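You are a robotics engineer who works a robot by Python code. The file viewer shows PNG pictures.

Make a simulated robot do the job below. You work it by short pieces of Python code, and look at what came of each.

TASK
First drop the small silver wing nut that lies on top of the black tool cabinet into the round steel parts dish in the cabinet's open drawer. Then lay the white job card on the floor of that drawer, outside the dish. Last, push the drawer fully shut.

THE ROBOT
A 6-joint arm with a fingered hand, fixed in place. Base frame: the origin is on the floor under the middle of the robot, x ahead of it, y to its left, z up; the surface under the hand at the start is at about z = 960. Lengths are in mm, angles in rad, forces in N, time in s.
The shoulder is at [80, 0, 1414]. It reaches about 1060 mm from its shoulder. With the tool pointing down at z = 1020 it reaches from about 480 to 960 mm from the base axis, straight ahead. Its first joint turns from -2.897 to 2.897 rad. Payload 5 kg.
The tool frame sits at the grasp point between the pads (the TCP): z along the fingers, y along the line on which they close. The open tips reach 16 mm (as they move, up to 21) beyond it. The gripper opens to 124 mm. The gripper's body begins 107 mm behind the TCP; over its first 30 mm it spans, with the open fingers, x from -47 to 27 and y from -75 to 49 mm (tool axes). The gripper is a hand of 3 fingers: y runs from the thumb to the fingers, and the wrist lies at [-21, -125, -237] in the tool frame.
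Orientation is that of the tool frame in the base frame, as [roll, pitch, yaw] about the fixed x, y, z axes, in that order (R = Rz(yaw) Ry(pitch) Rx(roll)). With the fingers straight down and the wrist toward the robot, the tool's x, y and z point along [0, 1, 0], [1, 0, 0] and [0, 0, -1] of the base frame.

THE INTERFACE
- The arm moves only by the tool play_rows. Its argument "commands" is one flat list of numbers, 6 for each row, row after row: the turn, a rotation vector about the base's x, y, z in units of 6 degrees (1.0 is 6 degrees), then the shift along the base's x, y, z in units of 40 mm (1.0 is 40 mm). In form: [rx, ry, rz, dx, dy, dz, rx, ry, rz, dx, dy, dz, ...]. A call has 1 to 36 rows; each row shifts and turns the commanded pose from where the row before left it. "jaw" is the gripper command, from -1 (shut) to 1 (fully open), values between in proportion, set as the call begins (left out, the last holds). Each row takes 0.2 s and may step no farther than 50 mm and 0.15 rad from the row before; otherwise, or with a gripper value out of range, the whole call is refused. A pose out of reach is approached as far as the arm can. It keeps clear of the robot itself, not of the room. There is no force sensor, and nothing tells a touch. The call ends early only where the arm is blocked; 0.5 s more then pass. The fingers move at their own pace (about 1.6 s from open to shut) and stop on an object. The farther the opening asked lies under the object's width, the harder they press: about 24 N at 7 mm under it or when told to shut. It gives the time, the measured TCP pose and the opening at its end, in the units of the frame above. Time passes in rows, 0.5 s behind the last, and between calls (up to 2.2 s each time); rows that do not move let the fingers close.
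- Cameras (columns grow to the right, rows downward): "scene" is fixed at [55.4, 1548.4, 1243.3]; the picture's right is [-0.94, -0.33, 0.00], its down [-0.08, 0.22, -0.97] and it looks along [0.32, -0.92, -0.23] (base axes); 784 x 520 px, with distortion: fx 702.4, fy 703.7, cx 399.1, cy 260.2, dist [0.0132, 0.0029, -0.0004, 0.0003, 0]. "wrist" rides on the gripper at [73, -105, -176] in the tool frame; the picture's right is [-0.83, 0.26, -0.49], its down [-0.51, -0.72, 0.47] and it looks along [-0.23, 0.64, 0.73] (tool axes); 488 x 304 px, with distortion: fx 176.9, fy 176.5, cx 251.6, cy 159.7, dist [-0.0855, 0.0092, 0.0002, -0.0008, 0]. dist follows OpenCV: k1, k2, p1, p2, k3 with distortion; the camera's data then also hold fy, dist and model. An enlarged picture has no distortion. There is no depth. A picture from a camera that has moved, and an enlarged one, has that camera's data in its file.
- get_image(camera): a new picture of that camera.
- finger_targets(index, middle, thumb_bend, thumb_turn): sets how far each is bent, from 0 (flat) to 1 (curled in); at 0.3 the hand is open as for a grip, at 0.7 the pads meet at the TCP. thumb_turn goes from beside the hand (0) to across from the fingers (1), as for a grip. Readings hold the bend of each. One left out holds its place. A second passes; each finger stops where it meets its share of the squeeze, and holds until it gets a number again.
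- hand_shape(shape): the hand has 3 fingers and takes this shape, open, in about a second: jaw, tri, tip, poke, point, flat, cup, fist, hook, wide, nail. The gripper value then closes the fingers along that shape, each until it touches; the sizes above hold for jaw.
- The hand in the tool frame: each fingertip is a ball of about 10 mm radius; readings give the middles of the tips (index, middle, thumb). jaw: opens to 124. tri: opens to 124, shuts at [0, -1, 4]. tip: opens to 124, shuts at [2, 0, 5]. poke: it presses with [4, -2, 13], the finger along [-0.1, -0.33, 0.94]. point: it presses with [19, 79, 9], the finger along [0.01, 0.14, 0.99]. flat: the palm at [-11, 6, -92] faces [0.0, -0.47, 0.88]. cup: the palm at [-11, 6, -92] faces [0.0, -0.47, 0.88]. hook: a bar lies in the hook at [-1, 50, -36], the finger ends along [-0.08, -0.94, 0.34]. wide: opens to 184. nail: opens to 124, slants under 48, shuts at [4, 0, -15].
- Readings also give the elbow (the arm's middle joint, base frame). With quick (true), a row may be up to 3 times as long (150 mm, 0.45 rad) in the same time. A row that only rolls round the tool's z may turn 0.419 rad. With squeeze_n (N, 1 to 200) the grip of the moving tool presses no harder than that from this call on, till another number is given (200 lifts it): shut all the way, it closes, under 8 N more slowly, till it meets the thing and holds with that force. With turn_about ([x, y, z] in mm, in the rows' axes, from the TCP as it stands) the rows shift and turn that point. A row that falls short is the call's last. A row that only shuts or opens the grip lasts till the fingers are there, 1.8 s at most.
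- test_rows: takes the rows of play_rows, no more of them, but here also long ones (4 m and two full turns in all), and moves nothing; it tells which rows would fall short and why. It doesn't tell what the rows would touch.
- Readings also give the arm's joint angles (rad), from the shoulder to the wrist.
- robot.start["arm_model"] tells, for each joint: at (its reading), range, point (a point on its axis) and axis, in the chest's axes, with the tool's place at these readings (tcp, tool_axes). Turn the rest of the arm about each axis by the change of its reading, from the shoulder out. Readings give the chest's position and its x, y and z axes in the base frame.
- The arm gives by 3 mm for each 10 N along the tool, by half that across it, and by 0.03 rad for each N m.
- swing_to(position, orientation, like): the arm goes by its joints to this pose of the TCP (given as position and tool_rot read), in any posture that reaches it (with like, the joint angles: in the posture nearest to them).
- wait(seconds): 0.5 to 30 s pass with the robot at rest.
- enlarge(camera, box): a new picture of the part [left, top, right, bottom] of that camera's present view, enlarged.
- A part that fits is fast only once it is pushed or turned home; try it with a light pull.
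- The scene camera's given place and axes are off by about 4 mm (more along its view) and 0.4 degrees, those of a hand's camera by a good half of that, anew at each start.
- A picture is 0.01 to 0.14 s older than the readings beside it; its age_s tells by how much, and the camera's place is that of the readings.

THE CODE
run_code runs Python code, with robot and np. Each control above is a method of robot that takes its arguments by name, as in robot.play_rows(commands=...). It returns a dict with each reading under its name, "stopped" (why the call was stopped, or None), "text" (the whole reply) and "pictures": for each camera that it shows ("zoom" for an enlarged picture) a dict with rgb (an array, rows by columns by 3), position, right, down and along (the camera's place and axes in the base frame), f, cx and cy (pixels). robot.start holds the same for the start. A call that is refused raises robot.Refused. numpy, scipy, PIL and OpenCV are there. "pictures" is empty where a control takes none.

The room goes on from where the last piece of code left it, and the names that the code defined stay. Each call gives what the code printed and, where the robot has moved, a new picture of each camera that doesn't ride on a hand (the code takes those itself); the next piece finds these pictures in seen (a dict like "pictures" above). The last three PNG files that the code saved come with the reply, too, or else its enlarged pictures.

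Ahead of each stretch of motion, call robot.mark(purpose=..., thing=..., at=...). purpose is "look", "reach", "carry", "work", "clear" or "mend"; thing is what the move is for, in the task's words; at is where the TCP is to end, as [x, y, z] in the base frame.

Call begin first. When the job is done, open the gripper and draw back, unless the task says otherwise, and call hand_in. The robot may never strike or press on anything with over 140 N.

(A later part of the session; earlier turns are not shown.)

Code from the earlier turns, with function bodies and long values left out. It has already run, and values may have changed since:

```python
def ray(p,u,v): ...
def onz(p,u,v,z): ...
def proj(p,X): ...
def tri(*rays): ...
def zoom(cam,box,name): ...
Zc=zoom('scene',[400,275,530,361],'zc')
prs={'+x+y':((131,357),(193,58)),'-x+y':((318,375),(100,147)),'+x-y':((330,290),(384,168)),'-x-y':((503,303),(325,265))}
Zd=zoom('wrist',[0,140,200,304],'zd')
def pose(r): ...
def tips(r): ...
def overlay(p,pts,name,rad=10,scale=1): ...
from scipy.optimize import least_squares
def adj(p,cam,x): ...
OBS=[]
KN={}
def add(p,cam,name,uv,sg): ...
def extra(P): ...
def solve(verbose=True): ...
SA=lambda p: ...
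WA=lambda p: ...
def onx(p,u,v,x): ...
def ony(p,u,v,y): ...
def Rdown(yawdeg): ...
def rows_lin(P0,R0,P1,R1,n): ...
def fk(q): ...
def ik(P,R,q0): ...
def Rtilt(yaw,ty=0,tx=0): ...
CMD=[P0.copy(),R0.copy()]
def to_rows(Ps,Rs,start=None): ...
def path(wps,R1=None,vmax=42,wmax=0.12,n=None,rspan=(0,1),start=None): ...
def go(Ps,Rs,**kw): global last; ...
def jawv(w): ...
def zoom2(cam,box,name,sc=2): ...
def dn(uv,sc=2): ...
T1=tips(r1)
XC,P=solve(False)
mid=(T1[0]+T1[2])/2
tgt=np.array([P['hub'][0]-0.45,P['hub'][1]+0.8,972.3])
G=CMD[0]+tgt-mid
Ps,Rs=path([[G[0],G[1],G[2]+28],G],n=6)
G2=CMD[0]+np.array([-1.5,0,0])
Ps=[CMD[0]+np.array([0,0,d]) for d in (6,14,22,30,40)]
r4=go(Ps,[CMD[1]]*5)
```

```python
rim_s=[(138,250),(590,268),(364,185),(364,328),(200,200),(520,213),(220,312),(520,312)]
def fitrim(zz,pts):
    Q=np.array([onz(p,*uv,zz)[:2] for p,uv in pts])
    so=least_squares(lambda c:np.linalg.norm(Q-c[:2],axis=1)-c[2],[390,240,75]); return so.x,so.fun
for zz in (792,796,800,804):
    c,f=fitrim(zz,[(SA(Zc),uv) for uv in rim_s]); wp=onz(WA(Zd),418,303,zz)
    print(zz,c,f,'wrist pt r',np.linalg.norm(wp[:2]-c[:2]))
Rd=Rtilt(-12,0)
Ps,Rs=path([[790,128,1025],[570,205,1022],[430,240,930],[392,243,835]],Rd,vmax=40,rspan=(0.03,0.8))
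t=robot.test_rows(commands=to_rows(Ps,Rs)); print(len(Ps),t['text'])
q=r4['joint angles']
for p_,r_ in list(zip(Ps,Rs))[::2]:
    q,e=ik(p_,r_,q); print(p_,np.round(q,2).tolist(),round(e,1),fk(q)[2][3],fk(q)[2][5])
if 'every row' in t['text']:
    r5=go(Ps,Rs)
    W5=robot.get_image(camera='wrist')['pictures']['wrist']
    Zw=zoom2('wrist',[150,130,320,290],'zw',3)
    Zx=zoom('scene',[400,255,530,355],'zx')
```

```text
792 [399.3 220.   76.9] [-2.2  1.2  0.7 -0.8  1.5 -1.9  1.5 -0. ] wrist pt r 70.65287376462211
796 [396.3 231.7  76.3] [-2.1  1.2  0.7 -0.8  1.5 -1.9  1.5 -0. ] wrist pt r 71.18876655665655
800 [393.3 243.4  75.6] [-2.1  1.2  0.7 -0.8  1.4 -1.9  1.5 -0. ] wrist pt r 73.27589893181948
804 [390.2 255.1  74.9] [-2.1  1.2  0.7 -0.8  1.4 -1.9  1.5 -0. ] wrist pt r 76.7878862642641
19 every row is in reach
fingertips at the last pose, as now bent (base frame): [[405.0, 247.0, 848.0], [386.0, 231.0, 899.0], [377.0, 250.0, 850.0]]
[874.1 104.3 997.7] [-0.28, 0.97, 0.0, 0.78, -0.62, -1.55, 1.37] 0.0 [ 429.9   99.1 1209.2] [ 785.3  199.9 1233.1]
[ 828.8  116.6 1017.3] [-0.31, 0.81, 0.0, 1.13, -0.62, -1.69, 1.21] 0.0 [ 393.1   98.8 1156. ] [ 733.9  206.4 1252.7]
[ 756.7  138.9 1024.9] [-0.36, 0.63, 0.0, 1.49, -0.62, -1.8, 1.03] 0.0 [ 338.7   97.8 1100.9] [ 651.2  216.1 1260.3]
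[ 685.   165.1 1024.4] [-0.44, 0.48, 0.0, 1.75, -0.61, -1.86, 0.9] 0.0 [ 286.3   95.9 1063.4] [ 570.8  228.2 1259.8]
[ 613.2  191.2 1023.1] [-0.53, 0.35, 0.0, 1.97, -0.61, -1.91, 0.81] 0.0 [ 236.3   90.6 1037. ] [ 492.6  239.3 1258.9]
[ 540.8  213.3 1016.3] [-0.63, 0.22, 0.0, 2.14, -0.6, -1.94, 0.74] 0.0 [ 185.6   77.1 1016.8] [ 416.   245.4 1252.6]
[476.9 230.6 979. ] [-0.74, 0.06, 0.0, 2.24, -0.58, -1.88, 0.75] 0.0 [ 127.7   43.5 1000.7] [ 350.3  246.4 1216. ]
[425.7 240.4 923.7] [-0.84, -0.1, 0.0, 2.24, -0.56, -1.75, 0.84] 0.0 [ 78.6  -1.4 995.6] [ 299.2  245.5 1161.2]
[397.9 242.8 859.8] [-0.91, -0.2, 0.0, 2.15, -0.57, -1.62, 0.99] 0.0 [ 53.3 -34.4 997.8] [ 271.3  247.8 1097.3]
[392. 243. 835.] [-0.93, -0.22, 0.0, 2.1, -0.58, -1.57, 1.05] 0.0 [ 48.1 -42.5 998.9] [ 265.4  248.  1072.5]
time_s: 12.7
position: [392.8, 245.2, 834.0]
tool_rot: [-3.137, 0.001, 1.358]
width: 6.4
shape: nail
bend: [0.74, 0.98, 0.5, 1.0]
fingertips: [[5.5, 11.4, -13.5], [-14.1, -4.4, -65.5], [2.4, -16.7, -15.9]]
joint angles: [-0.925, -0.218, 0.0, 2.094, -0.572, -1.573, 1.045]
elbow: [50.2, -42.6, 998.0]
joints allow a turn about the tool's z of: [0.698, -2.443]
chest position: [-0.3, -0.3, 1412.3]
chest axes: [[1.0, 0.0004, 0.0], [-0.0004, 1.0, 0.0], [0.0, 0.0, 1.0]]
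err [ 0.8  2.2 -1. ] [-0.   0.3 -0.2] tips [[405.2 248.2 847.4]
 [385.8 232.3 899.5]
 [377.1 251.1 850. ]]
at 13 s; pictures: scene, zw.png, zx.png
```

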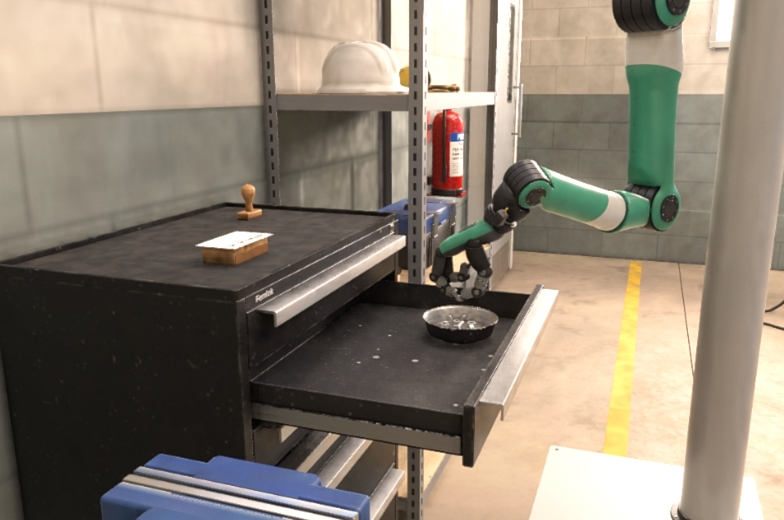

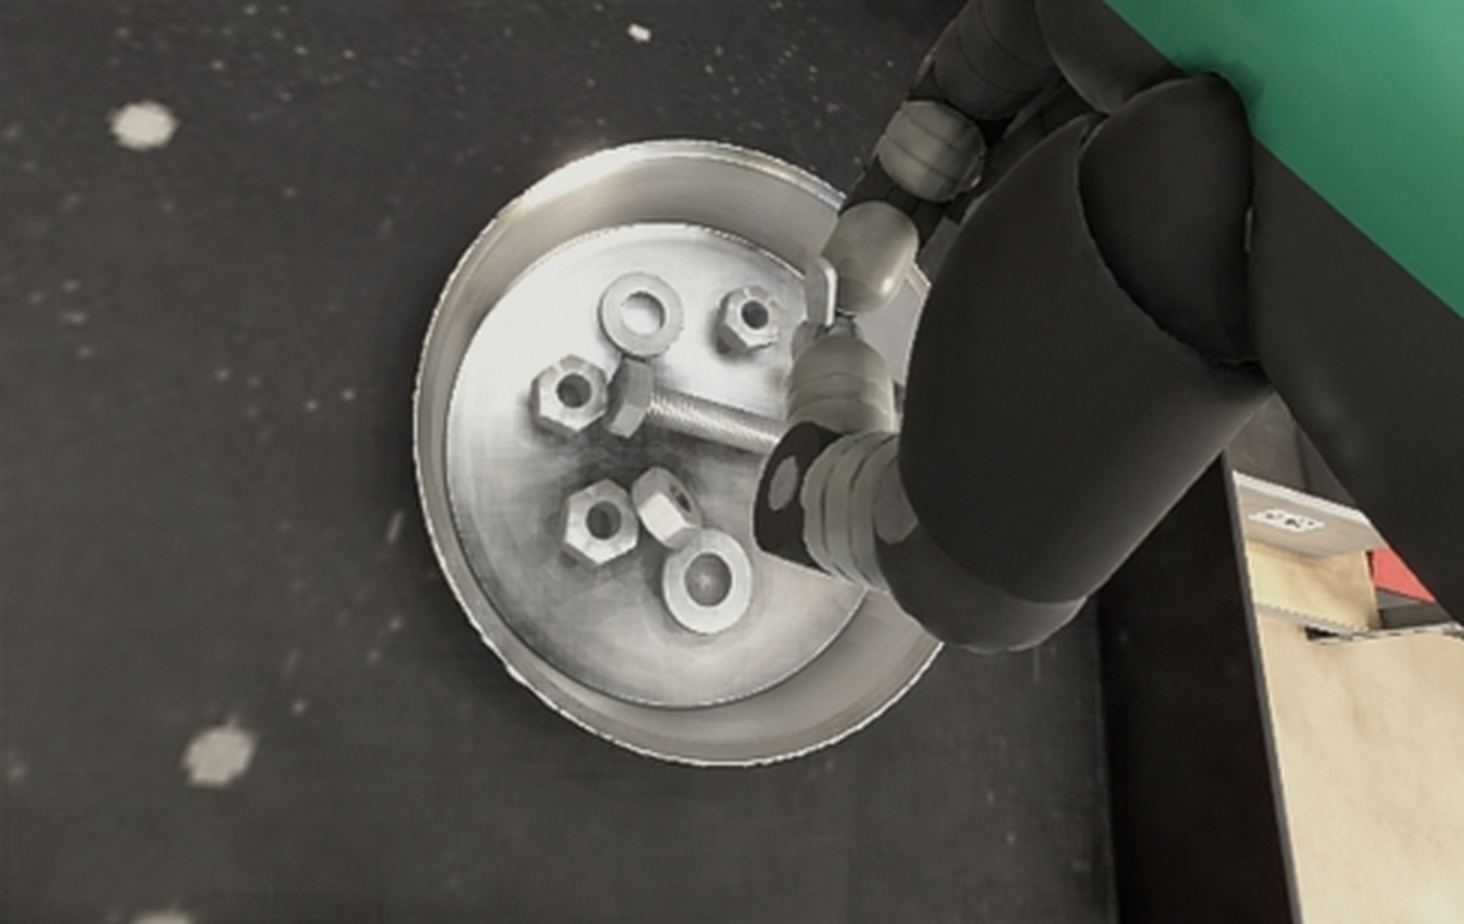

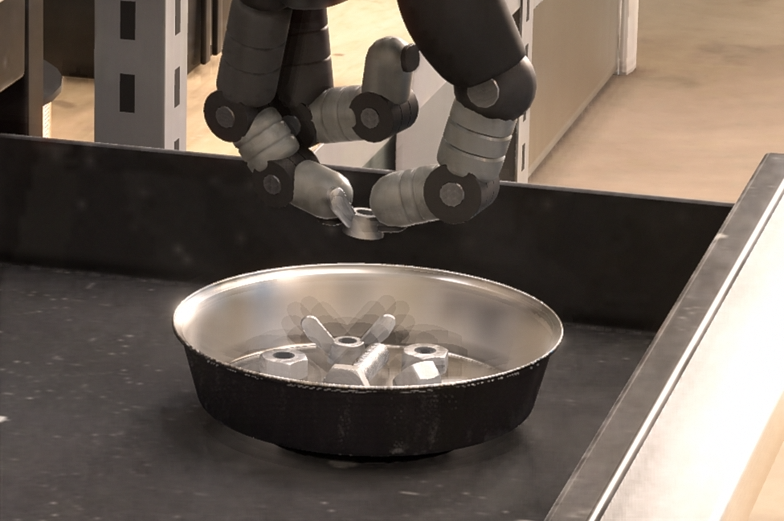

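```python
rim_w=[dn(uv,3) for uv in [(414,410),(670,140),(730,767),(500,210),(510,670),(900,690),(830,190)]]
pts=[(SA(Zc),uv) for uv in rim_s]+[(WA(Zw),uv) for uv in rim_w]
def f(c): return [np.linalg.norm(onz(p,*uv,c[3])[:2]-c[:2])-c[2] for p,uv in pts]
so=least_squares(f,[392,243,75,800]); print(so.x,so.fun); DISH=so.x
print(tri(ray(SA(Zx),285,355),ray(WA(Zw),*dn((757,314),3))),tri(ray(SA(Zx),426,350),ray(WA(Zw),*dn((604,519),3))))
for nm,uv,zz in (('washer',(642,314),771),('nut1',(574,388),778),('nut2',(757,314),777),('nut3',(604,519),778),('nut4 on edge',(660,500),785),('washer2',(708,580),773),('bolt head',(632,395),786),('bolt',(770,432),779)):
    print(nm,onz(WA(Zw),*dn(uv,3),zz))
print('wingnut in dish',onz(SA(Zx),348,341,779),onz(SA(Zx),305,316,790),onz(SA(Zx),390,315,790))
print('held nut base',ony(SA(Zx),365,236,250))
print('spots',onz(WA(Zw),*dn((143,125),3),760),onz(WA(Zw),*dn((639,32),3),760))
```

```text
[390.1 251.1  74.6 802.7] [-0.4  0.5  1.4 -0.5  2.9 -2.1  2.5 -0.4 -0.3 -1.3  0.7 -0.5  0.4 -0.3
 -2.5]
(array([424.6, 242.2, 782.6]), [0.011191020091017701, 0.011191020091153484]) (array([358. , 279.1, 803.7]), [1.5562942299187186, 1.556294229918675])
washer [419.7 271.7 771. ]
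nut1 [391.6 286.5 778. ]
nut2 [427.5 239.9 777. ]
nut3 [362.7 271.9 778. ]
nut4 on edge [368.  261.3 785. ]
washer2 [355.1 241.1 773. ]
bolt head [390.8 273.8 786. ]
bolt [393.7 232.  779. ]
wingnut in dish [408.6 207.1 779. ] [424.4 214.6 790. ] [392.9 202.  790. ]
held nut base [391.5 250.  836.8]
spots [433.8 401.8 760. ] [524.9 291.2 760. ]
at 13 s; pictures: none, as the robot has not moved
```

```python
G=CMD[0]+np.array([16.5,5,-44])
robot.mark(purpose='carry',thing='wing nut',at=G.tolist())
Ps,Rs=path([G],n=4)
r6=go(Ps,Rs)
robot.mark(purpose='clear',thing='wing nut',at=G.tolist())
r7=go([G],[CMD[1]],jaw=jawv(30),squeeze_n=200)
Zy=zoom2('wrist',[170,130,320,270],'zy',3)
Zz=zoom('scene',[400,265,530,355],'zz')
```

```text
time_s: 14.0
position: [407.9, 247.9, 789.4]
tool_rot: [-3.141, -0.002, 1.358]
width: 6.1
shape: nail
bend: [0.74, 0.97, 0.5, 1.0]
fingertips: [[5.5, 11.4, -13.5], [-12.5, -3.5, -65.1], [2.4, -16.7, -15.9]]
joint angles: [-0.899, -0.204, 0.0, 1.957, -0.572, -1.452, 1.091]
elbow: [47.1, -36.9, 998.8]
joints allow a turn about the tool's z of: [0.873, -2.618]
chest position: [-0.4, -0.3, 1412.3]
chest axes: [[1.0, 0.0004, 0.0001], [-0.0004, 1.0, 0.0], [-0.0001, 0.0, 1.0]]
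err [-0.6 -0.1 -1.6] [ 0.1  0.  -0.2] tips [[420.2 250.8 802.9]
 [401.8 236.3 854.5]
 [392.1 253.7 805.3]]
time_s: 15.2
position: [408.1, 248.2, 789.8]
tool_rot: [3.141, -0.002, 1.358]
width: 29.2
shape: nail
bend: [0.71, 0.93, 0.5, 1.0]
fingertips: [[3.9, 24.9, -14.7], [-13.2, -3.8, -57.0], [3.0, -26.3, -16.1]]
joint angles: [-0.899, -0.204, 0.0, 1.958, -0.572, -1.452, 1.093]
elbow: [47.1, -36.9, 998.8]
joints allow a turn about the tool's z of: [0.873, -2.618]
chest position: [-0.3, -0.3, 1412.3]
chest axes: [[1.0, 0.0004, 0.0], [-0.0004, 1.0, 0.0], [0.0, 0.0, 1.0]]
err [-0.4  0.2 -1.2] [ 0.1 -0.1 -0.2] tips [[433.2 246.7 804.5]
 [401.5 236.  846.8]
 [383.  256.7 805.9]]
at 15 s; pictures: scene, zy.png, zz.png
```

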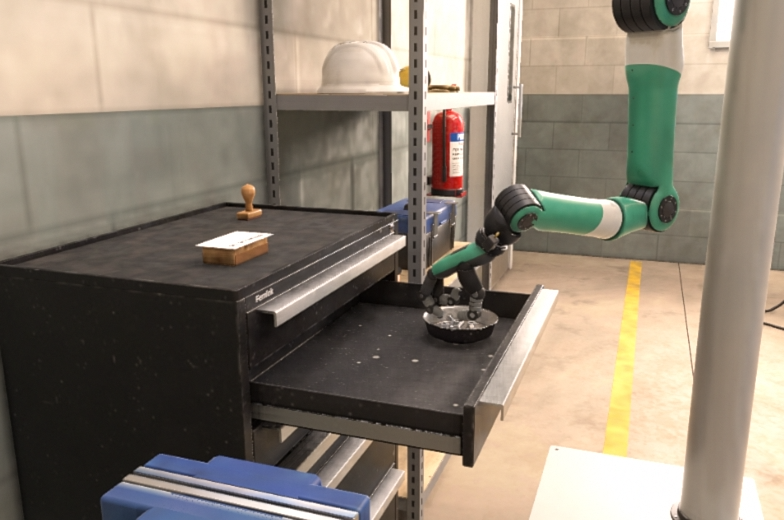

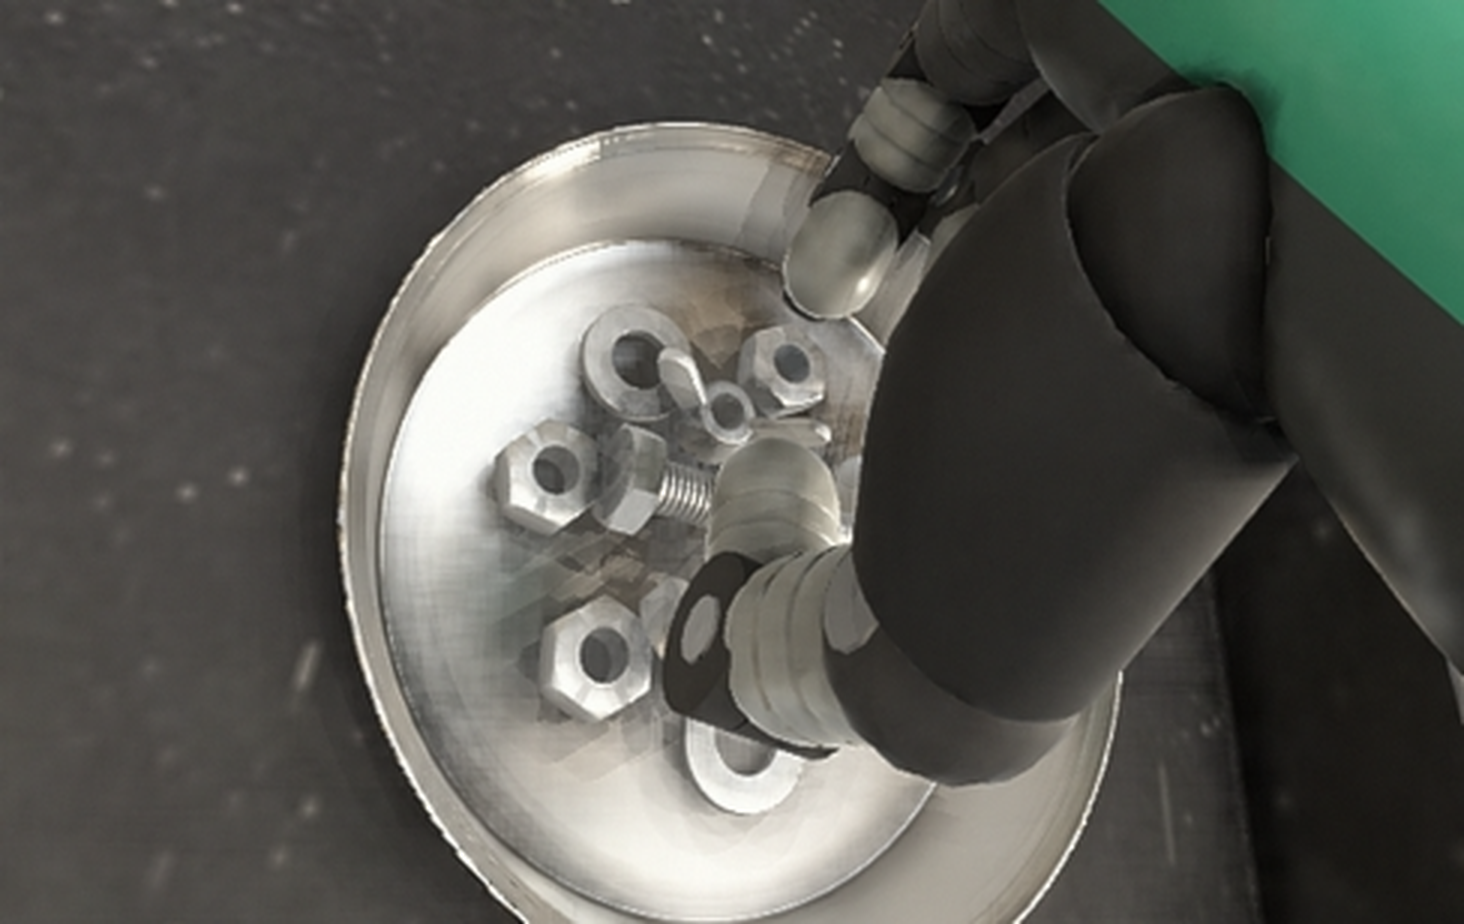

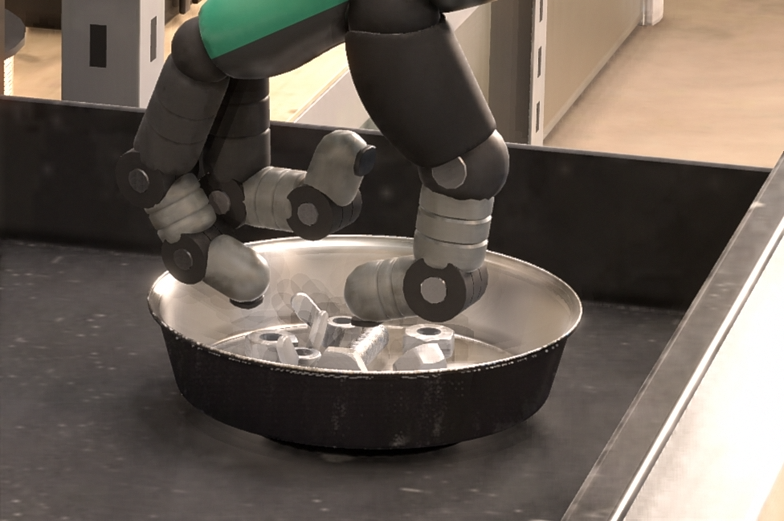

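```python
CARD=np.mean([P[k] for k in prs],axis=0); print(CARD,[P[k] for k in prs])
Rc=Rtilt(0,0)
Ps,Rs=path([[410,254,850],[455,335,975],[570,450,1045],[CARD[0],CARD[1],1045]],Rc,vmax=45,rspan=(0.1,0.9))
t=robot.test_rows(commands=to_rows(Ps,Rs)); print(len(Ps),t['text']); print(np.array(Ps))
if 'every row' in t['text']:
    robot.mark(purpose='reach',thing='job card',at=[float(CARD[0]),float(CARD[1]),1000.])
    r8=go(Ps,Rs)
    r8=robot.hand_shape(shape='jaw'); print(r8['text'])
    W8=robot.get_image(camera='wrist')['pictures']['wrist']
    ZA=zoom2('wrist',[130,110,340,304],'zA',3)
    ZB=zoom('scene',[170,170,310,275],'zB')
    ZC=zoom('scene',[410,285,510,350],'zC')
```

```text
[718.1 532.1 993.7] [array([756.1, 595.2, 993.6]), array([680.2, 595.3, 993.5]), array([755.8, 469.1, 993.8]), array([680.2, 469. , 993.7])]
16 every row is in reach
fingertips at the last pose, as now bent (base frame): [[743.0, 537.0, 1058.0], [714.0, 520.0, 1101.0], [692.0, 536.0, 1060.0]]
[[ 408.5  248.1  798.3]
 [ 408.9  249.7  820.1]
 [ 410.4  255.2  856. ]
 [ 417.7  271.2  895.8]
 [ 430.1  294.4  930.7]
 [ 445.9  321.1  961.4]
 [ 465.7  349.5  988. ]
 [ 490.   377.7 1011. ]
 [ 517.8  405.7 1029.7]
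 [ 549.   433.5 1042.3]
 [ 583.6  459.8 1045. ]
 [ 620.3  483.5 1045. ]
 [ 658.6  504.7 1045. ]
 [ 691.4  520.6 1045. ]
 [ 711.4  529.3 1045. ]
 [ 718.1  532.1 1045. ]]
time_s: 18.8
position: [716.0, 532.0, 1045.9]
tool_rot: [-3.139, 0.0, 1.572]
width: 29.6
shape: nail
bend: [0.71, 0.93, 0.5, 1.0]
fingertips: [[3.9, 24.9, -14.7], [-13.2, -3.8, -57.0], [3.0, -26.3, -16.8]]
joint angles: [-0.784, 0.956, 0.0, 0.93, -0.442, -1.414, 0.745]
elbow: [333.3, 253.9, 1204.0]
joints allow a turn about the tool's z of: [0.524, -1.571]
chest position: [-0.3, -0.2, 1412.3]
chest axes: [[1.0, 0.0004, 0.0], [-0.0004, 1.0, -0.0001], [0.0, 0.0001, 1.0]]
err [-2.1 -0.1  0.9] [-0.   0.1  0.1] tips [[ 740.9  535.9 1060.5]
 [ 712.4  518.8 1102.9]
 [ 689.7  535.  1062.8]]
time_s: 19.7
position: [715.9, 532.2, 1045.4]
tool_rot: [-3.141, -0.002, 1.572]
width: 115.8
shape: jaw
bend: [0.3, 0.36, 0.31, 0.97]
fingertips: [[8.1, 70.7, 3.8], [-15.2, 62.9, 6.6], [1.1, -69.9, 3.4]]
joint angles: [-0.784, 0.953, 0.0, 0.934, -0.443, -1.412, 0.745]
elbow: [340.1, 254.7, 1207.7]
chest position: [-0.3, -0.2, 1412.3]
chest axes: [[1.0, 0.0004, 0.0], [-0.0004, 1.0, -0.0001], [0.0, 0.0001, 1.0]]
at 20 s; pictures: scene, zA.png, zB.png, zC.png
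```

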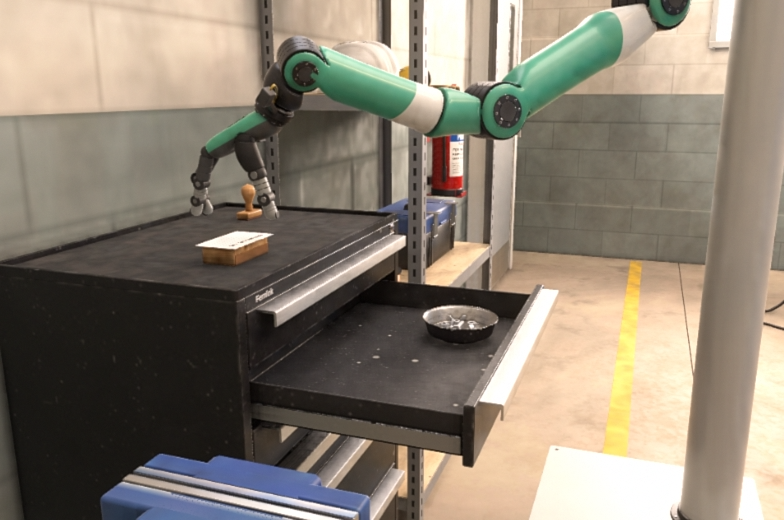

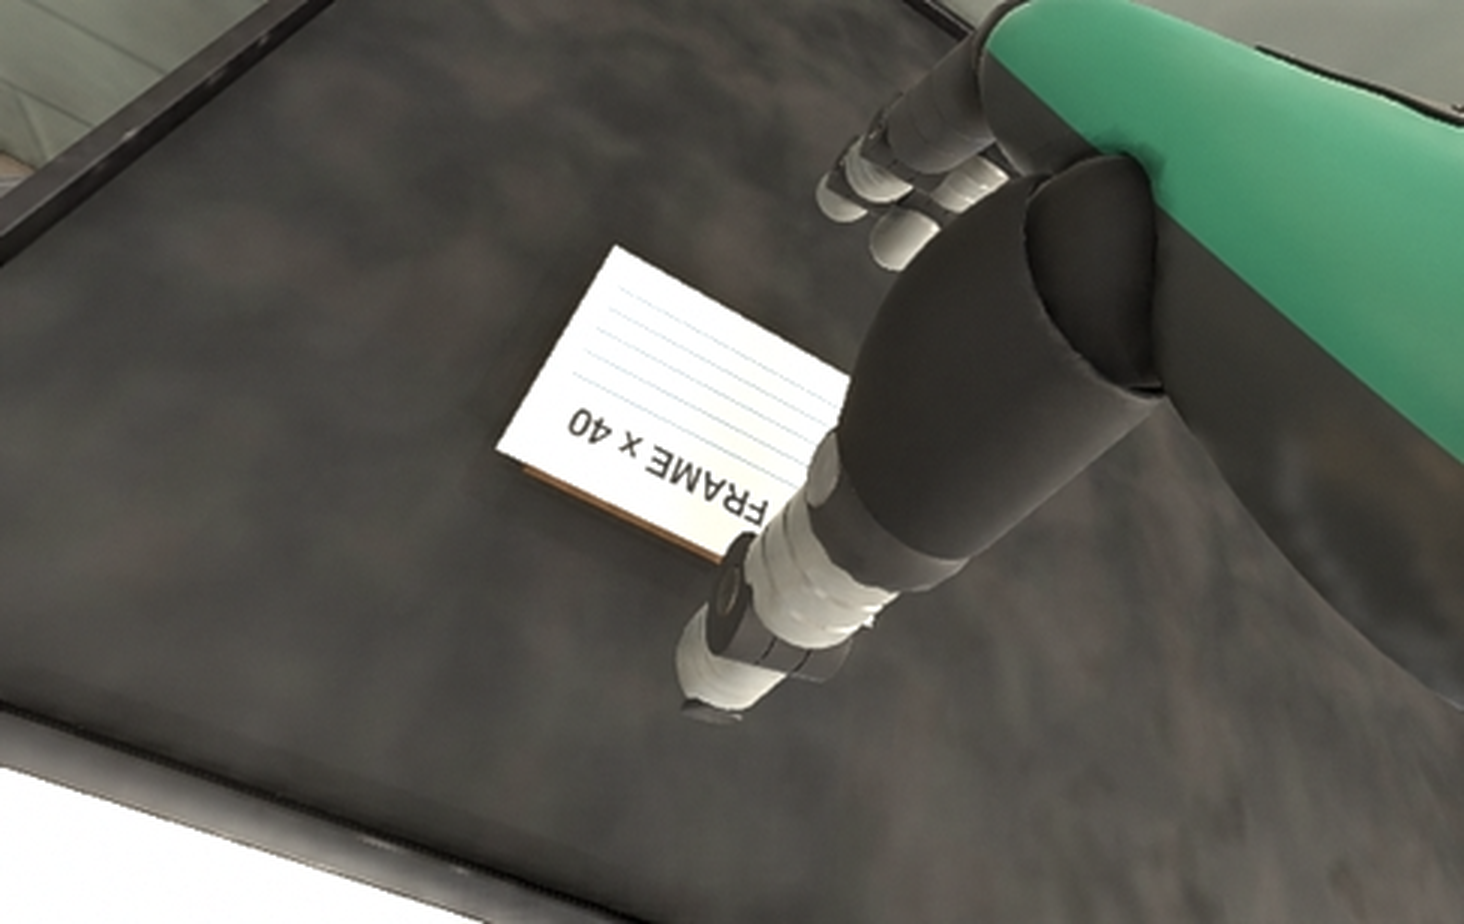

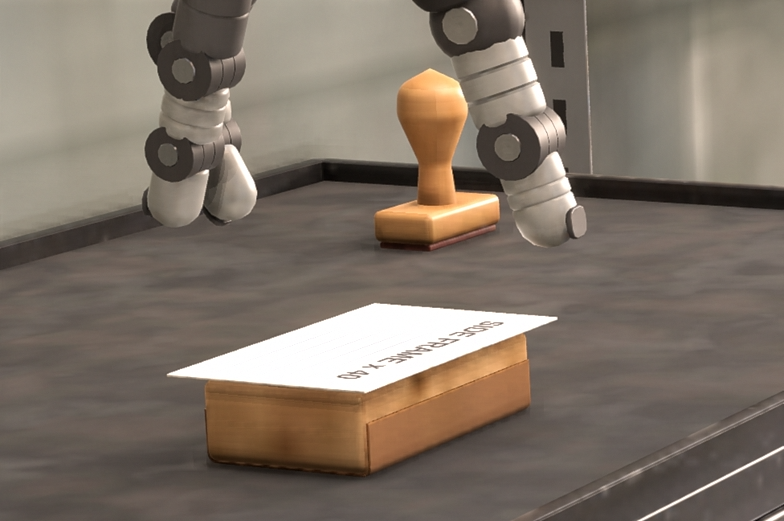

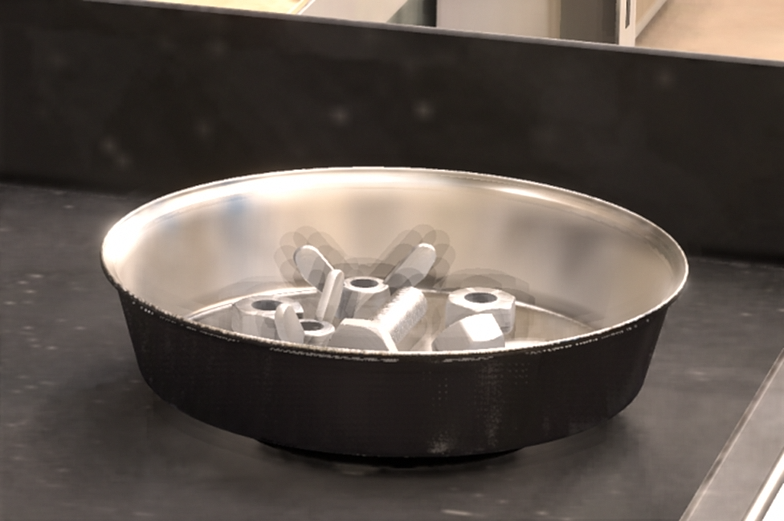

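```python
add(ZA,'w','+x+y',dn((615,244),3),0.7); add(ZA,'w','-x+y',dn((496,448),3),0.7)
add(Zw,'w','sp4',dn((143,125),3),0.8); add(Zw,'w','sp2',dn((639,32),3),0.8)
T8=tips(r8)
KN['v0']=(T8[0],0.8); add(ZB,'s','v0',(175,201),2.5)
KN['v2']=(T8[2],0.8); add(ZB,'s','v2',(545,218),2.5)
XC,P=solve()
CARD=np.mean([P[k] for k in prs],axis=0); print('card',CARD)
G=np.array([CARD[0]+0.5,CARD[1],CARD[2]+9.5])
robot.mark(purpose='reach',thing='job card',at=G.tolist())
Ps,Rs=path([G],n=5)
r9=go(Ps,Rs,jaw=jawv(92))
ZD=zoom2('wrist',[130,110,340,304],'zD',3)
ZE=zoom('scene',[180,200,290,275],'zE')
```

```text
cost 10.768701424626128 [-1.14, -3.02, -7.71, -0.29, -0.37, -0.04, 1.87, 2.21, -0.08, -0.02, -0.04, 0.05]
+x+y [756.4 595.7 993.4] [[-0.2, -0.0], [-0.1, -0.5], [0.1, 0.7]]
+x-y [755.9 469.3 993.5] [[0.2, 0.6], [0.2, -0.3]]
-x+y [680.3 595.8 993.2] [[-0.7, -0.8], [-0.3, 0.5], [0.1, 0.3]]
-x-y [680.2 469.3 993.4] [[-0.1, 0.1], [0.0, 0.1]]
corn [1039.4   69.4  960.6] [[-0.5, -0.3], [1.0, 0.2]]
hub [883.2 103.6 969.4] [[-0.0, -0.0], [0.1, -0.0]]
sp0 [508.9 409.3 759.3] [[-0.3, -0.5], [-0.2, 0.2]]
sp1 [528.5 445.6 759.4] [[-0.2, -0.2], [-0.1, 0.2]]
sp2 [525.3 291.1 759.5] [[-0.0, 0.6], [0.2, 0.2], [0.0, -0.1]]
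sp3 [520.  369.2 759.4] [[0.5, -0.2], [-0.1, -0.5]]
sp4 [434.2 402.1 759.5] [[0.8, 0.5], [-0.5, -0.4], [0.2, -0.1]]
t0 [ 697.8  409.5 1163.7] [[-1.2, 0.8], [0.3, 0.2]]
t1 [ 699.   384.5 1163.1] [[0.4, -0.7], [-0.6, 0.8]]
t2 [ 554.4  400.5 1164.9] [[2.6, -2.5], [-0.9, -1.5]]
u0 [ 891.5   84.9 1031.6] [[0.9, 0.4]]
v0 [ 787.1  540.8 1041.5] [[2.2, -0.3]]
v2 [ 646.1  533.3 1042.2] [[0.4, 0.6]]
wing [899.8 101.6 979.6] [[0.8, 0.2], [-2.4, 0.7]]
card [718.2 532.5 993.4]
time_s: 21.3
position: [717.9, 533.3, 1001.7]
tool_rot: [-3.141, -0.002, 1.572]
width: 92.9
shape: jaw
bend: [0.4, 0.4, 0.4, 0.99]
fingertips: [[9.2, 55.5, 5.4], [-15.5, 55.6, 4.7], [-0.2, -55.5, 3.8]]
joint angles: [-0.784, 0.932, 0.0, 0.859, -0.45, -1.326, 0.789]
elbow: [333.4, 252.8, 1198.1]
joints allow a turn about the tool's z of: [0.349, -1.396]
chest position: [-0.3, -0.2, 1412.3]
chest axes: [[1.0, 0.0004, 0.0], [-0.0004, 1.0, 0.0], [0.0, 0.0, 1.0]]
err [-0.8  0.8 -1.2] [0.1 0.  0.1] tips [[773.4 542.6 996.3]
 [773.5 517.9 996.9]
 [662.4 533.  997.9]]
at 21 s; pictures: scene, zD.png, zE.png
```

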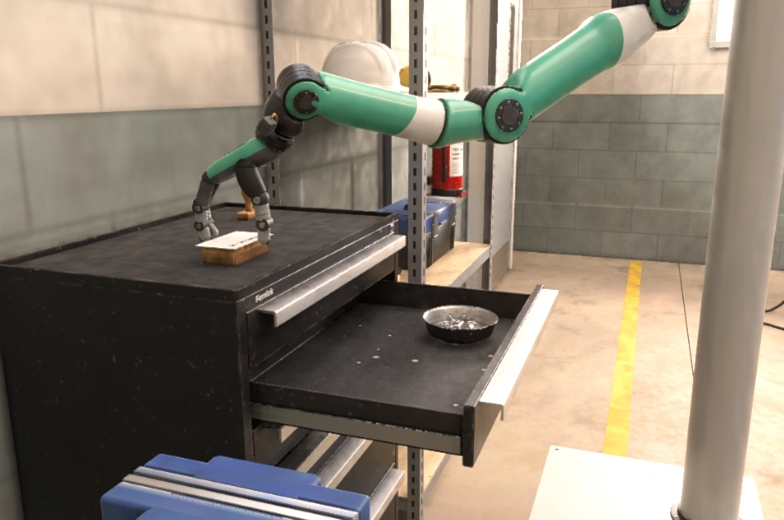

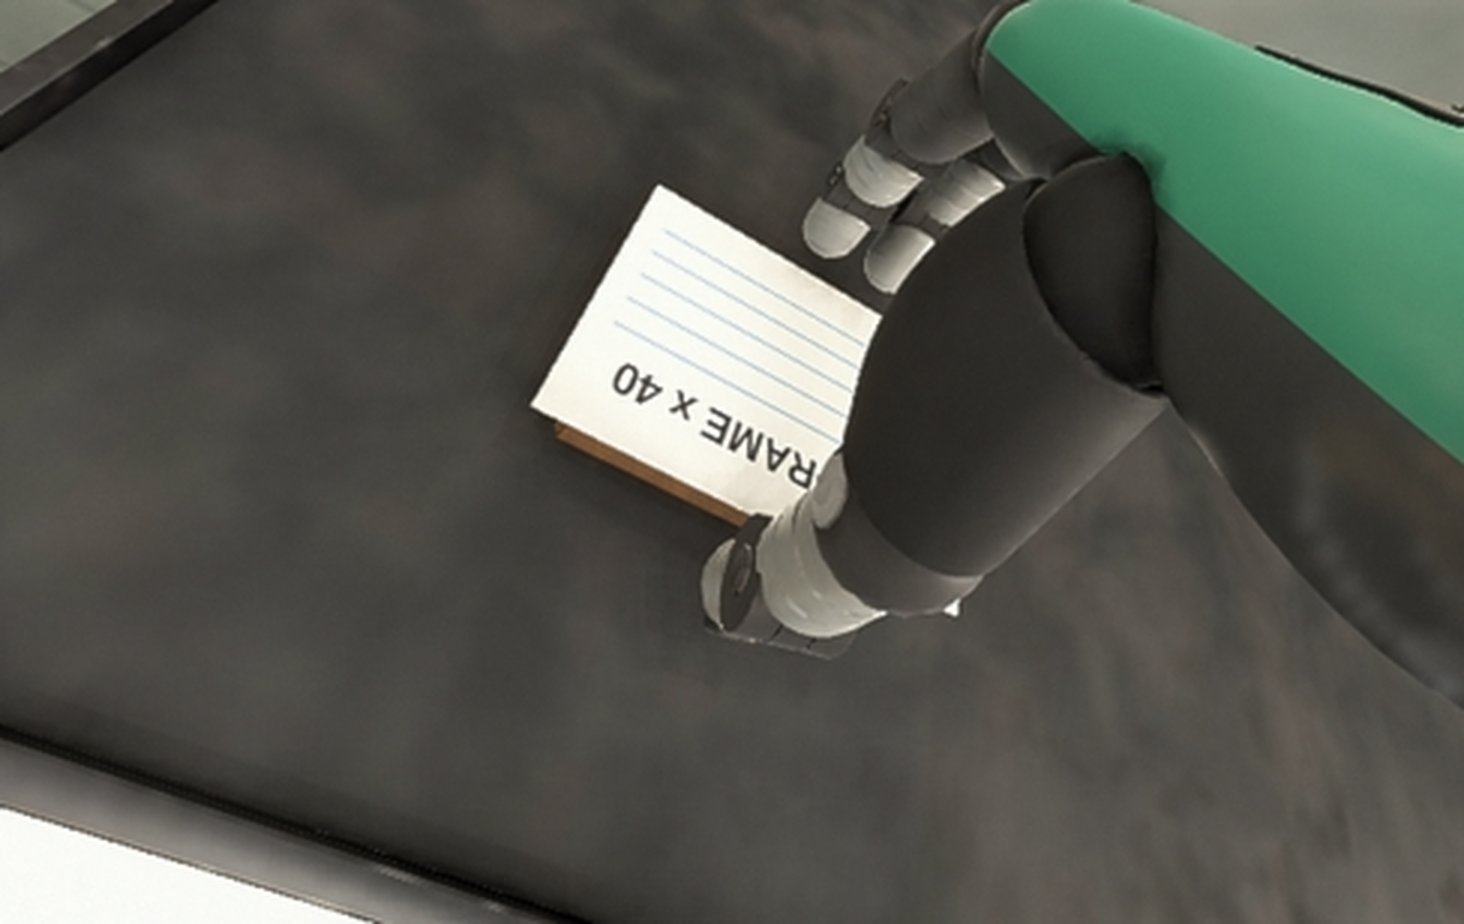

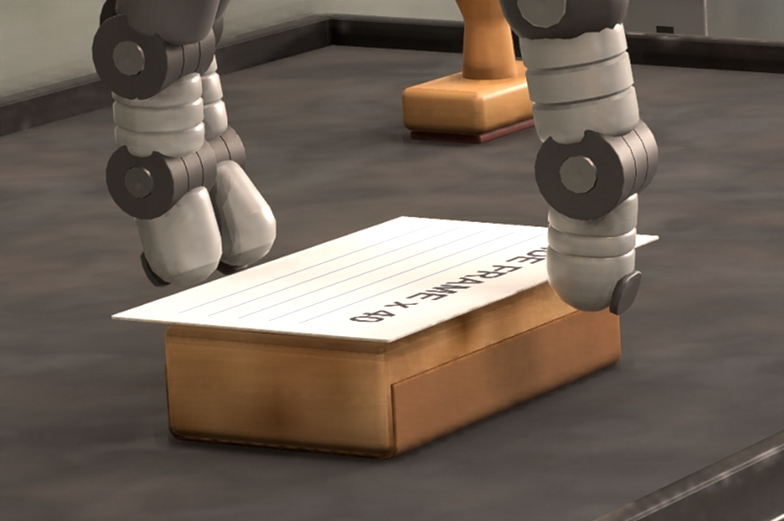

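```python
G=CMD[0]+np.array([0.3,0,-4.2])
robot.mark(purpose='reach',thing='job card',at=G.tolist())
r10=go([G],[CMD[1]])
r11=go([G],[CMD[1]],jaw=-1,squeeze_n=4)
ZF=zoom2('wrist',[170,120,310,260],'zF',3)
ZG=zoom('scene',[180,200,290,275],'zG')
```

```text
time_s: 21.7
position: [719.2, 532.7, 997.1]
tool_rot: [-3.141, -0.002, 1.572]
width: 93.0
shape: jaw
bend: [0.4, 0.4, 0.4, 0.99]
fingertips: [[9.1, 56.4, 4.9], [-15.5, 55.6, 4.7], [-0.2, -55.5, 3.8]]
joint angles: [-0.784, 0.93, 0.0, 0.85, -0.452, -1.316, 0.792]
elbow: [333.4, 252.8, 1198.1]
joints allow a turn about the tool's z of: [0.349, -1.396]
chest position: [-0.2, -0.2, 1412.3]
chest axes: [[1.0, 0.0004, 0.0], [-0.0004, 1.0, -0.0001], [0.0, 0.0001, 1.0]]
err [ 0.2  0.2 -1.6] [0.1 0.  0.1] tips [[775.6 541.9 992.2]
 [774.8 517.3 992.3]
 [663.7 532.4 993.3]]
time_s: 23.4
position: [719.3, 532.7, 997.6]
tool_rot: [-3.141, -0.002, 1.572]
width: 72.8
shape: jaw
bend: [0.48, 0.48, 0.45, 0.99]
fingertips: [[8.2, 43.4, 5.4], [-14.1, 43.8, 3.2], [-0.3, -48.2, 3.9]]
joint angles: [-0.784, 0.93, 0.0, 0.852, -0.452, -1.316, 0.792]
elbow: [333.4, 252.8, 1198.1]
joints allow a turn about the tool's z of: [0.349, -1.396]
chest position: [-0.3, -0.2, 1412.3]
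chest axes: [[1.0, 0.0004, 0.0], [-0.0004, 1.0, -0.0001], [0.0, 0.0001, 1.0]]
err [ 0.3  0.2 -1.1] [0.1 0.  0.1] tips [[762.7 541.  992.2]
 [763.1 518.7 994.3]
 [671.1 532.3 993.7]]
at 23 s; pictures: scene, zF.png, zG.png
```

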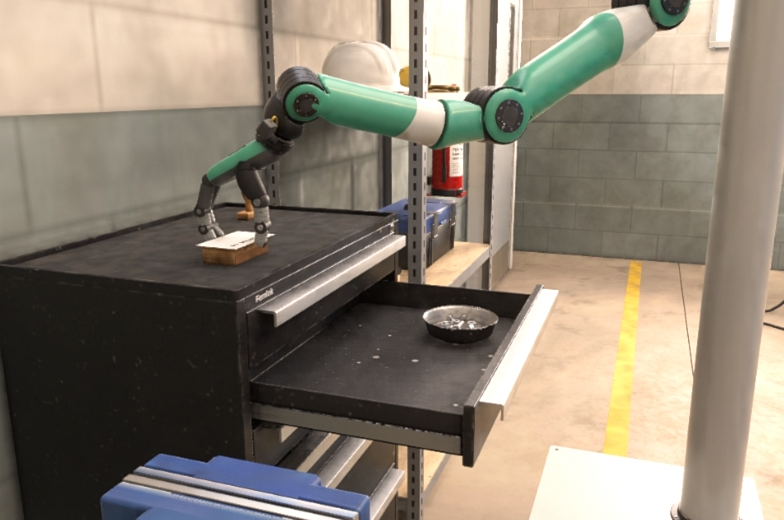

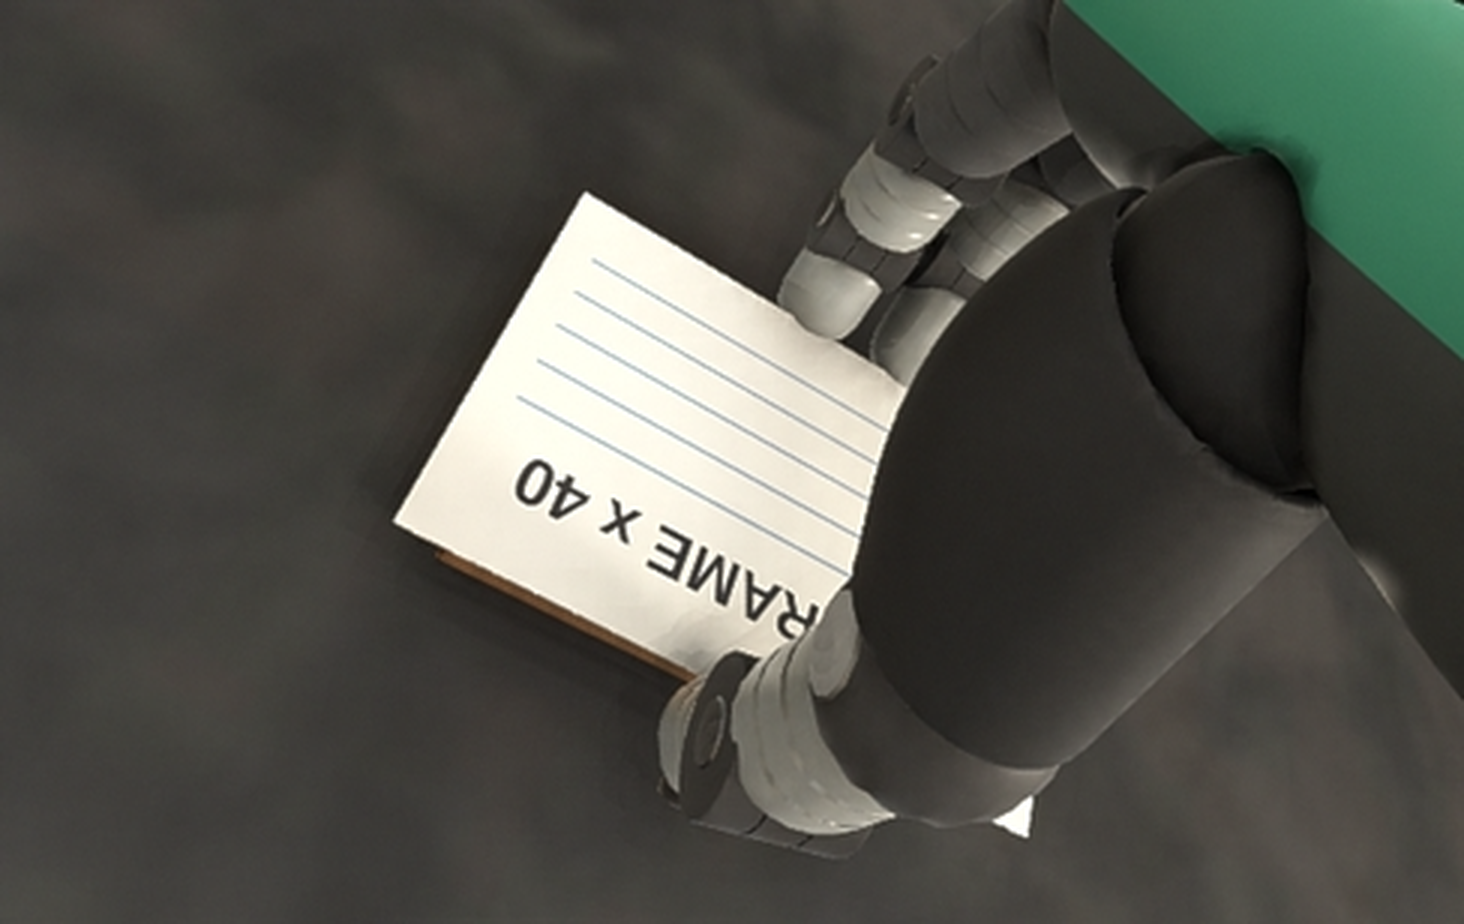

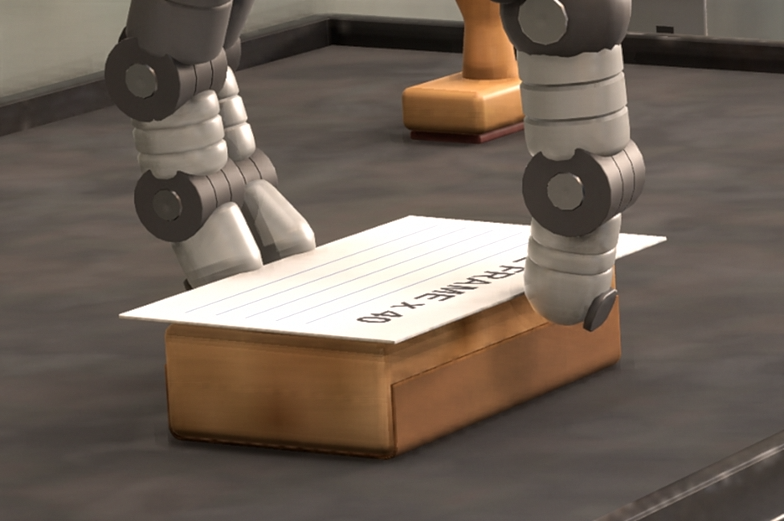

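```python
robot.mark(purpose='carry',thing='job card',at=[425,525,776])
Ps=[CMD[0]+np.array(d) for d in ([0,0,5],[0,0,14],[-2,0,25],[-6,0,34])]
r12=go(Ps,[CMD[1]]*4)
ZH=zoom2('wrist',[170,120,310,260],'zH',3)
ZI=zoom('scene',[180,190,300,270],'zI')
```

```text
time_s: 24.9
position: [714.1, 534.1, 1033.6]
tool_rot: [-3.141, -0.002, 1.572]
width: 72.5
shape: jaw
bend: [0.48, 0.48, 0.46, 0.99]
fingertips: [[8.2, 43.4, 5.4], [-14.1, 43.8, 3.2], [-0.3, -48.2, 3.9]]
joint angles: [-0.787, 0.937, 0.0, 0.932, -0.445, -1.396, 0.757]
elbow: [334.3, 255.9, 1200.3]
joints allow a turn about the tool's z of: [0.524, -1.571]
chest position: [-0.3, -0.2, 1412.3]
chest axes: [[1.0, 0.0004, 0.0], [-0.0004, 1.0, 0.0], [0.0, 0.0, 1.0]]
err [1.1 1.6 0.9] [0.1 0.  0.1] tips [[ 757.5  542.4 1028.2]
 [ 757.9  520.1 1030.3]
 [ 665.9  533.7 1029.7]]
at 25 s; pictures: scene, zH.png, zI.png
```

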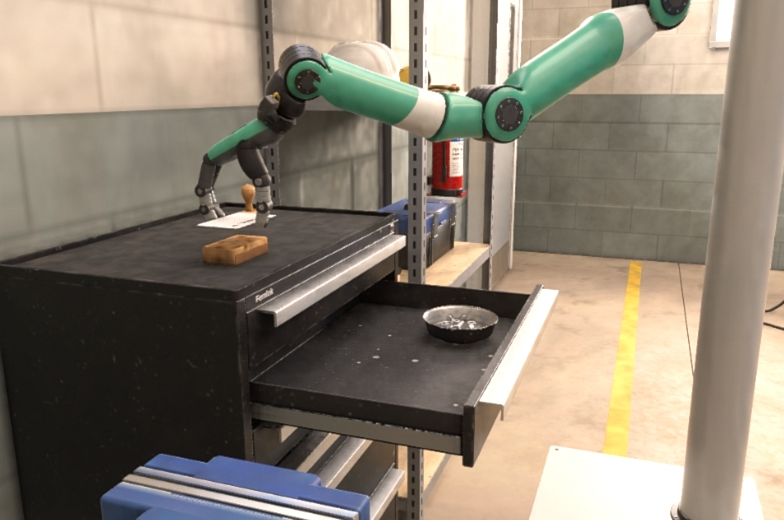

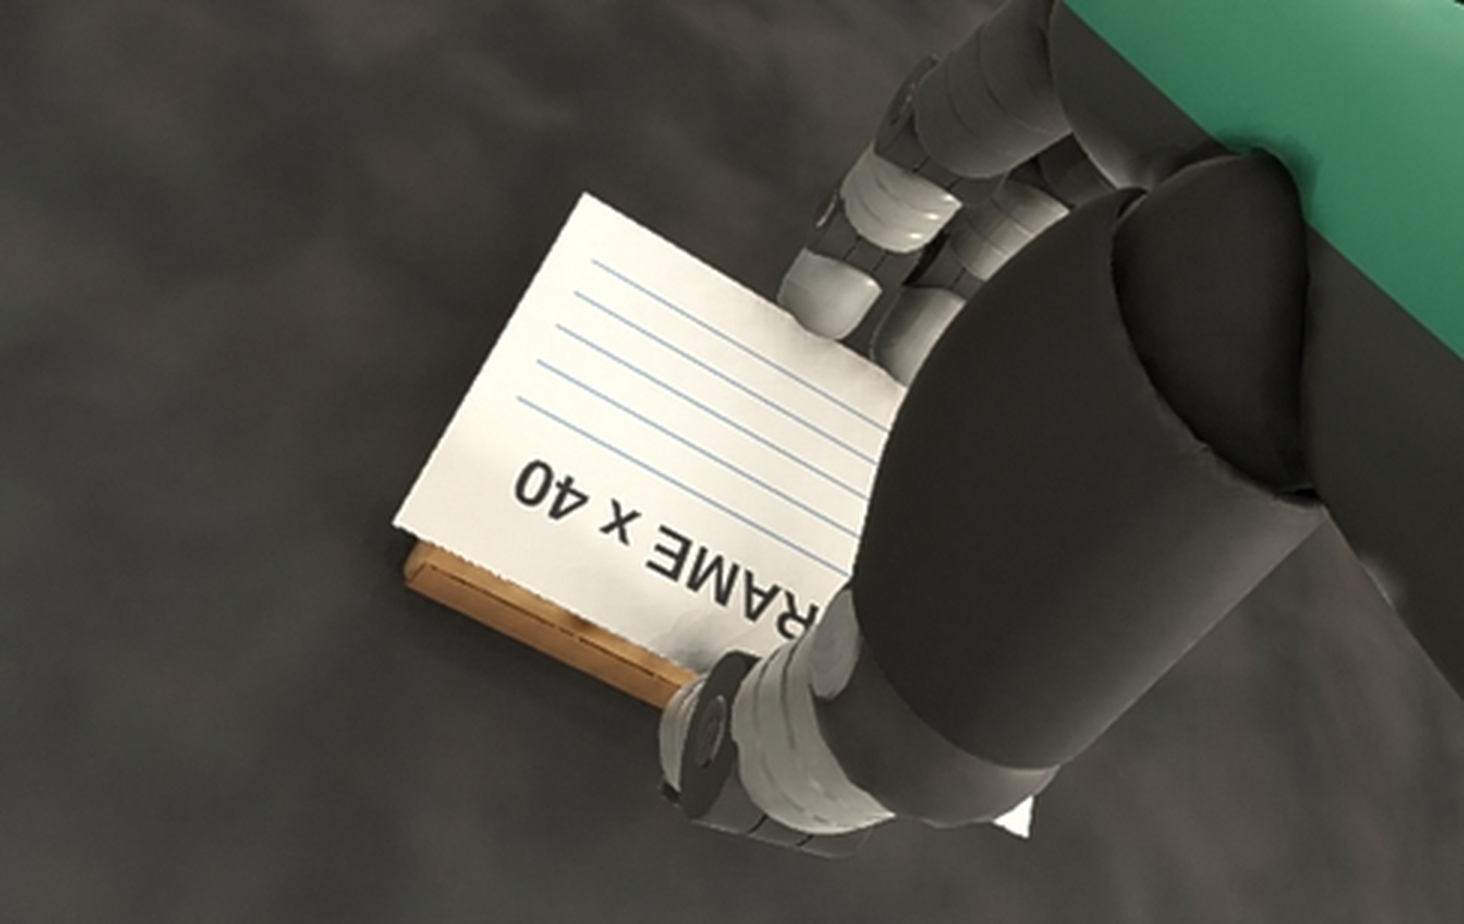

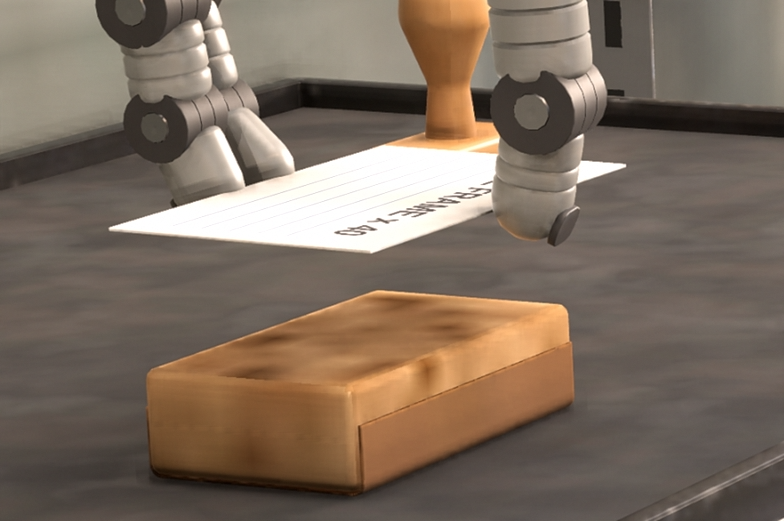

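```python
G=np.array([425,505,779.])
Ps,Rs=path([[560,522,1032],[455,510,965],[427,505,850],G+[0,0,8]],vmax=40)
Ps+= [G+[0,0,3],G]; Rs+=[Rs[-1]]*2
t=robot.test_rows(commands=to_rows(Ps,Rs)); print(len(Ps),t['text']); print(np.array(Ps))
if 'every row' in t['text']:
    robot.mark(purpose='carry',thing='job card',at=G.tolist())
    r13=go(Ps,Rs)
    ZJ=zoom2('wrist',[130,110,340,304],'zJ',3)
    ZK=zoom('scene',[320,320,450,410],'zK')
```

```text
17 every row is in reach
fingertips at the last pose, as now bent (base frame): [[469.0, 513.0, 773.0], [469.0, 490.0, 774.0], [376.0, 505.0, 774.0]]
[[ 706.5  532.2 1032.7]
 [ 687.2  531.2 1032.6]
 [ 655.   529.2 1032.6]
 [ 616.3  526.6 1032.4]
 [ 577.7  523.5 1032.2]
 [ 539.4  520.  1028.7]
 [ 504.4  516.3 1012.7]
 [ 474.   512.6  989.1]
 [ 451.5  509.4  958. ]
 [ 438.8  507.1  921.5]
 [ 430.7  505.5  883.6]
 [ 426.7  505.   845.1]
 [ 425.4  505.   812.8]
 [ 425.   505.   793.5]
 [ 425.   505.   787. ]
 [ 425.   505.   782. ]
 [ 425.   505.   779. ]]
time_s: 28.5
position: [424.7, 505.9, 777.4]
tool_rot: [-3.141, -0.002, 1.572]
width: 72.4
shape: jaw
bend: [0.48, 0.48, 0.46, 0.99]
fingertips: [[7.9, 43.2, 5.4], [-14.1, 43.8, 3.2], [-0.3, -48.2, 3.9]]
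joint angles: [-1.143, 0.305, 0.0, 1.335, -0.592, -1.374, 1.18]
elbow: [147.8, 147.9, 1030.8]
joints allow a turn about the tool's z of: [1.222, -2.793]
chest position: [-0.3, -0.2, 1412.3]
chest axes: [[1.0, 0.0004, 0.0], [-0.0004, 1.0, -0.0001], [0.0, 0.0001, 1.0]]
err [-0.3  0.9 -1.6] [0.1 0.  0.1] tips [[467.9 513.9 772. ]
 [468.5 491.9 774.1]
 [376.5 505.5 773.5]]
at 29 s; pictures: scene, zJ.png, zK.png
```

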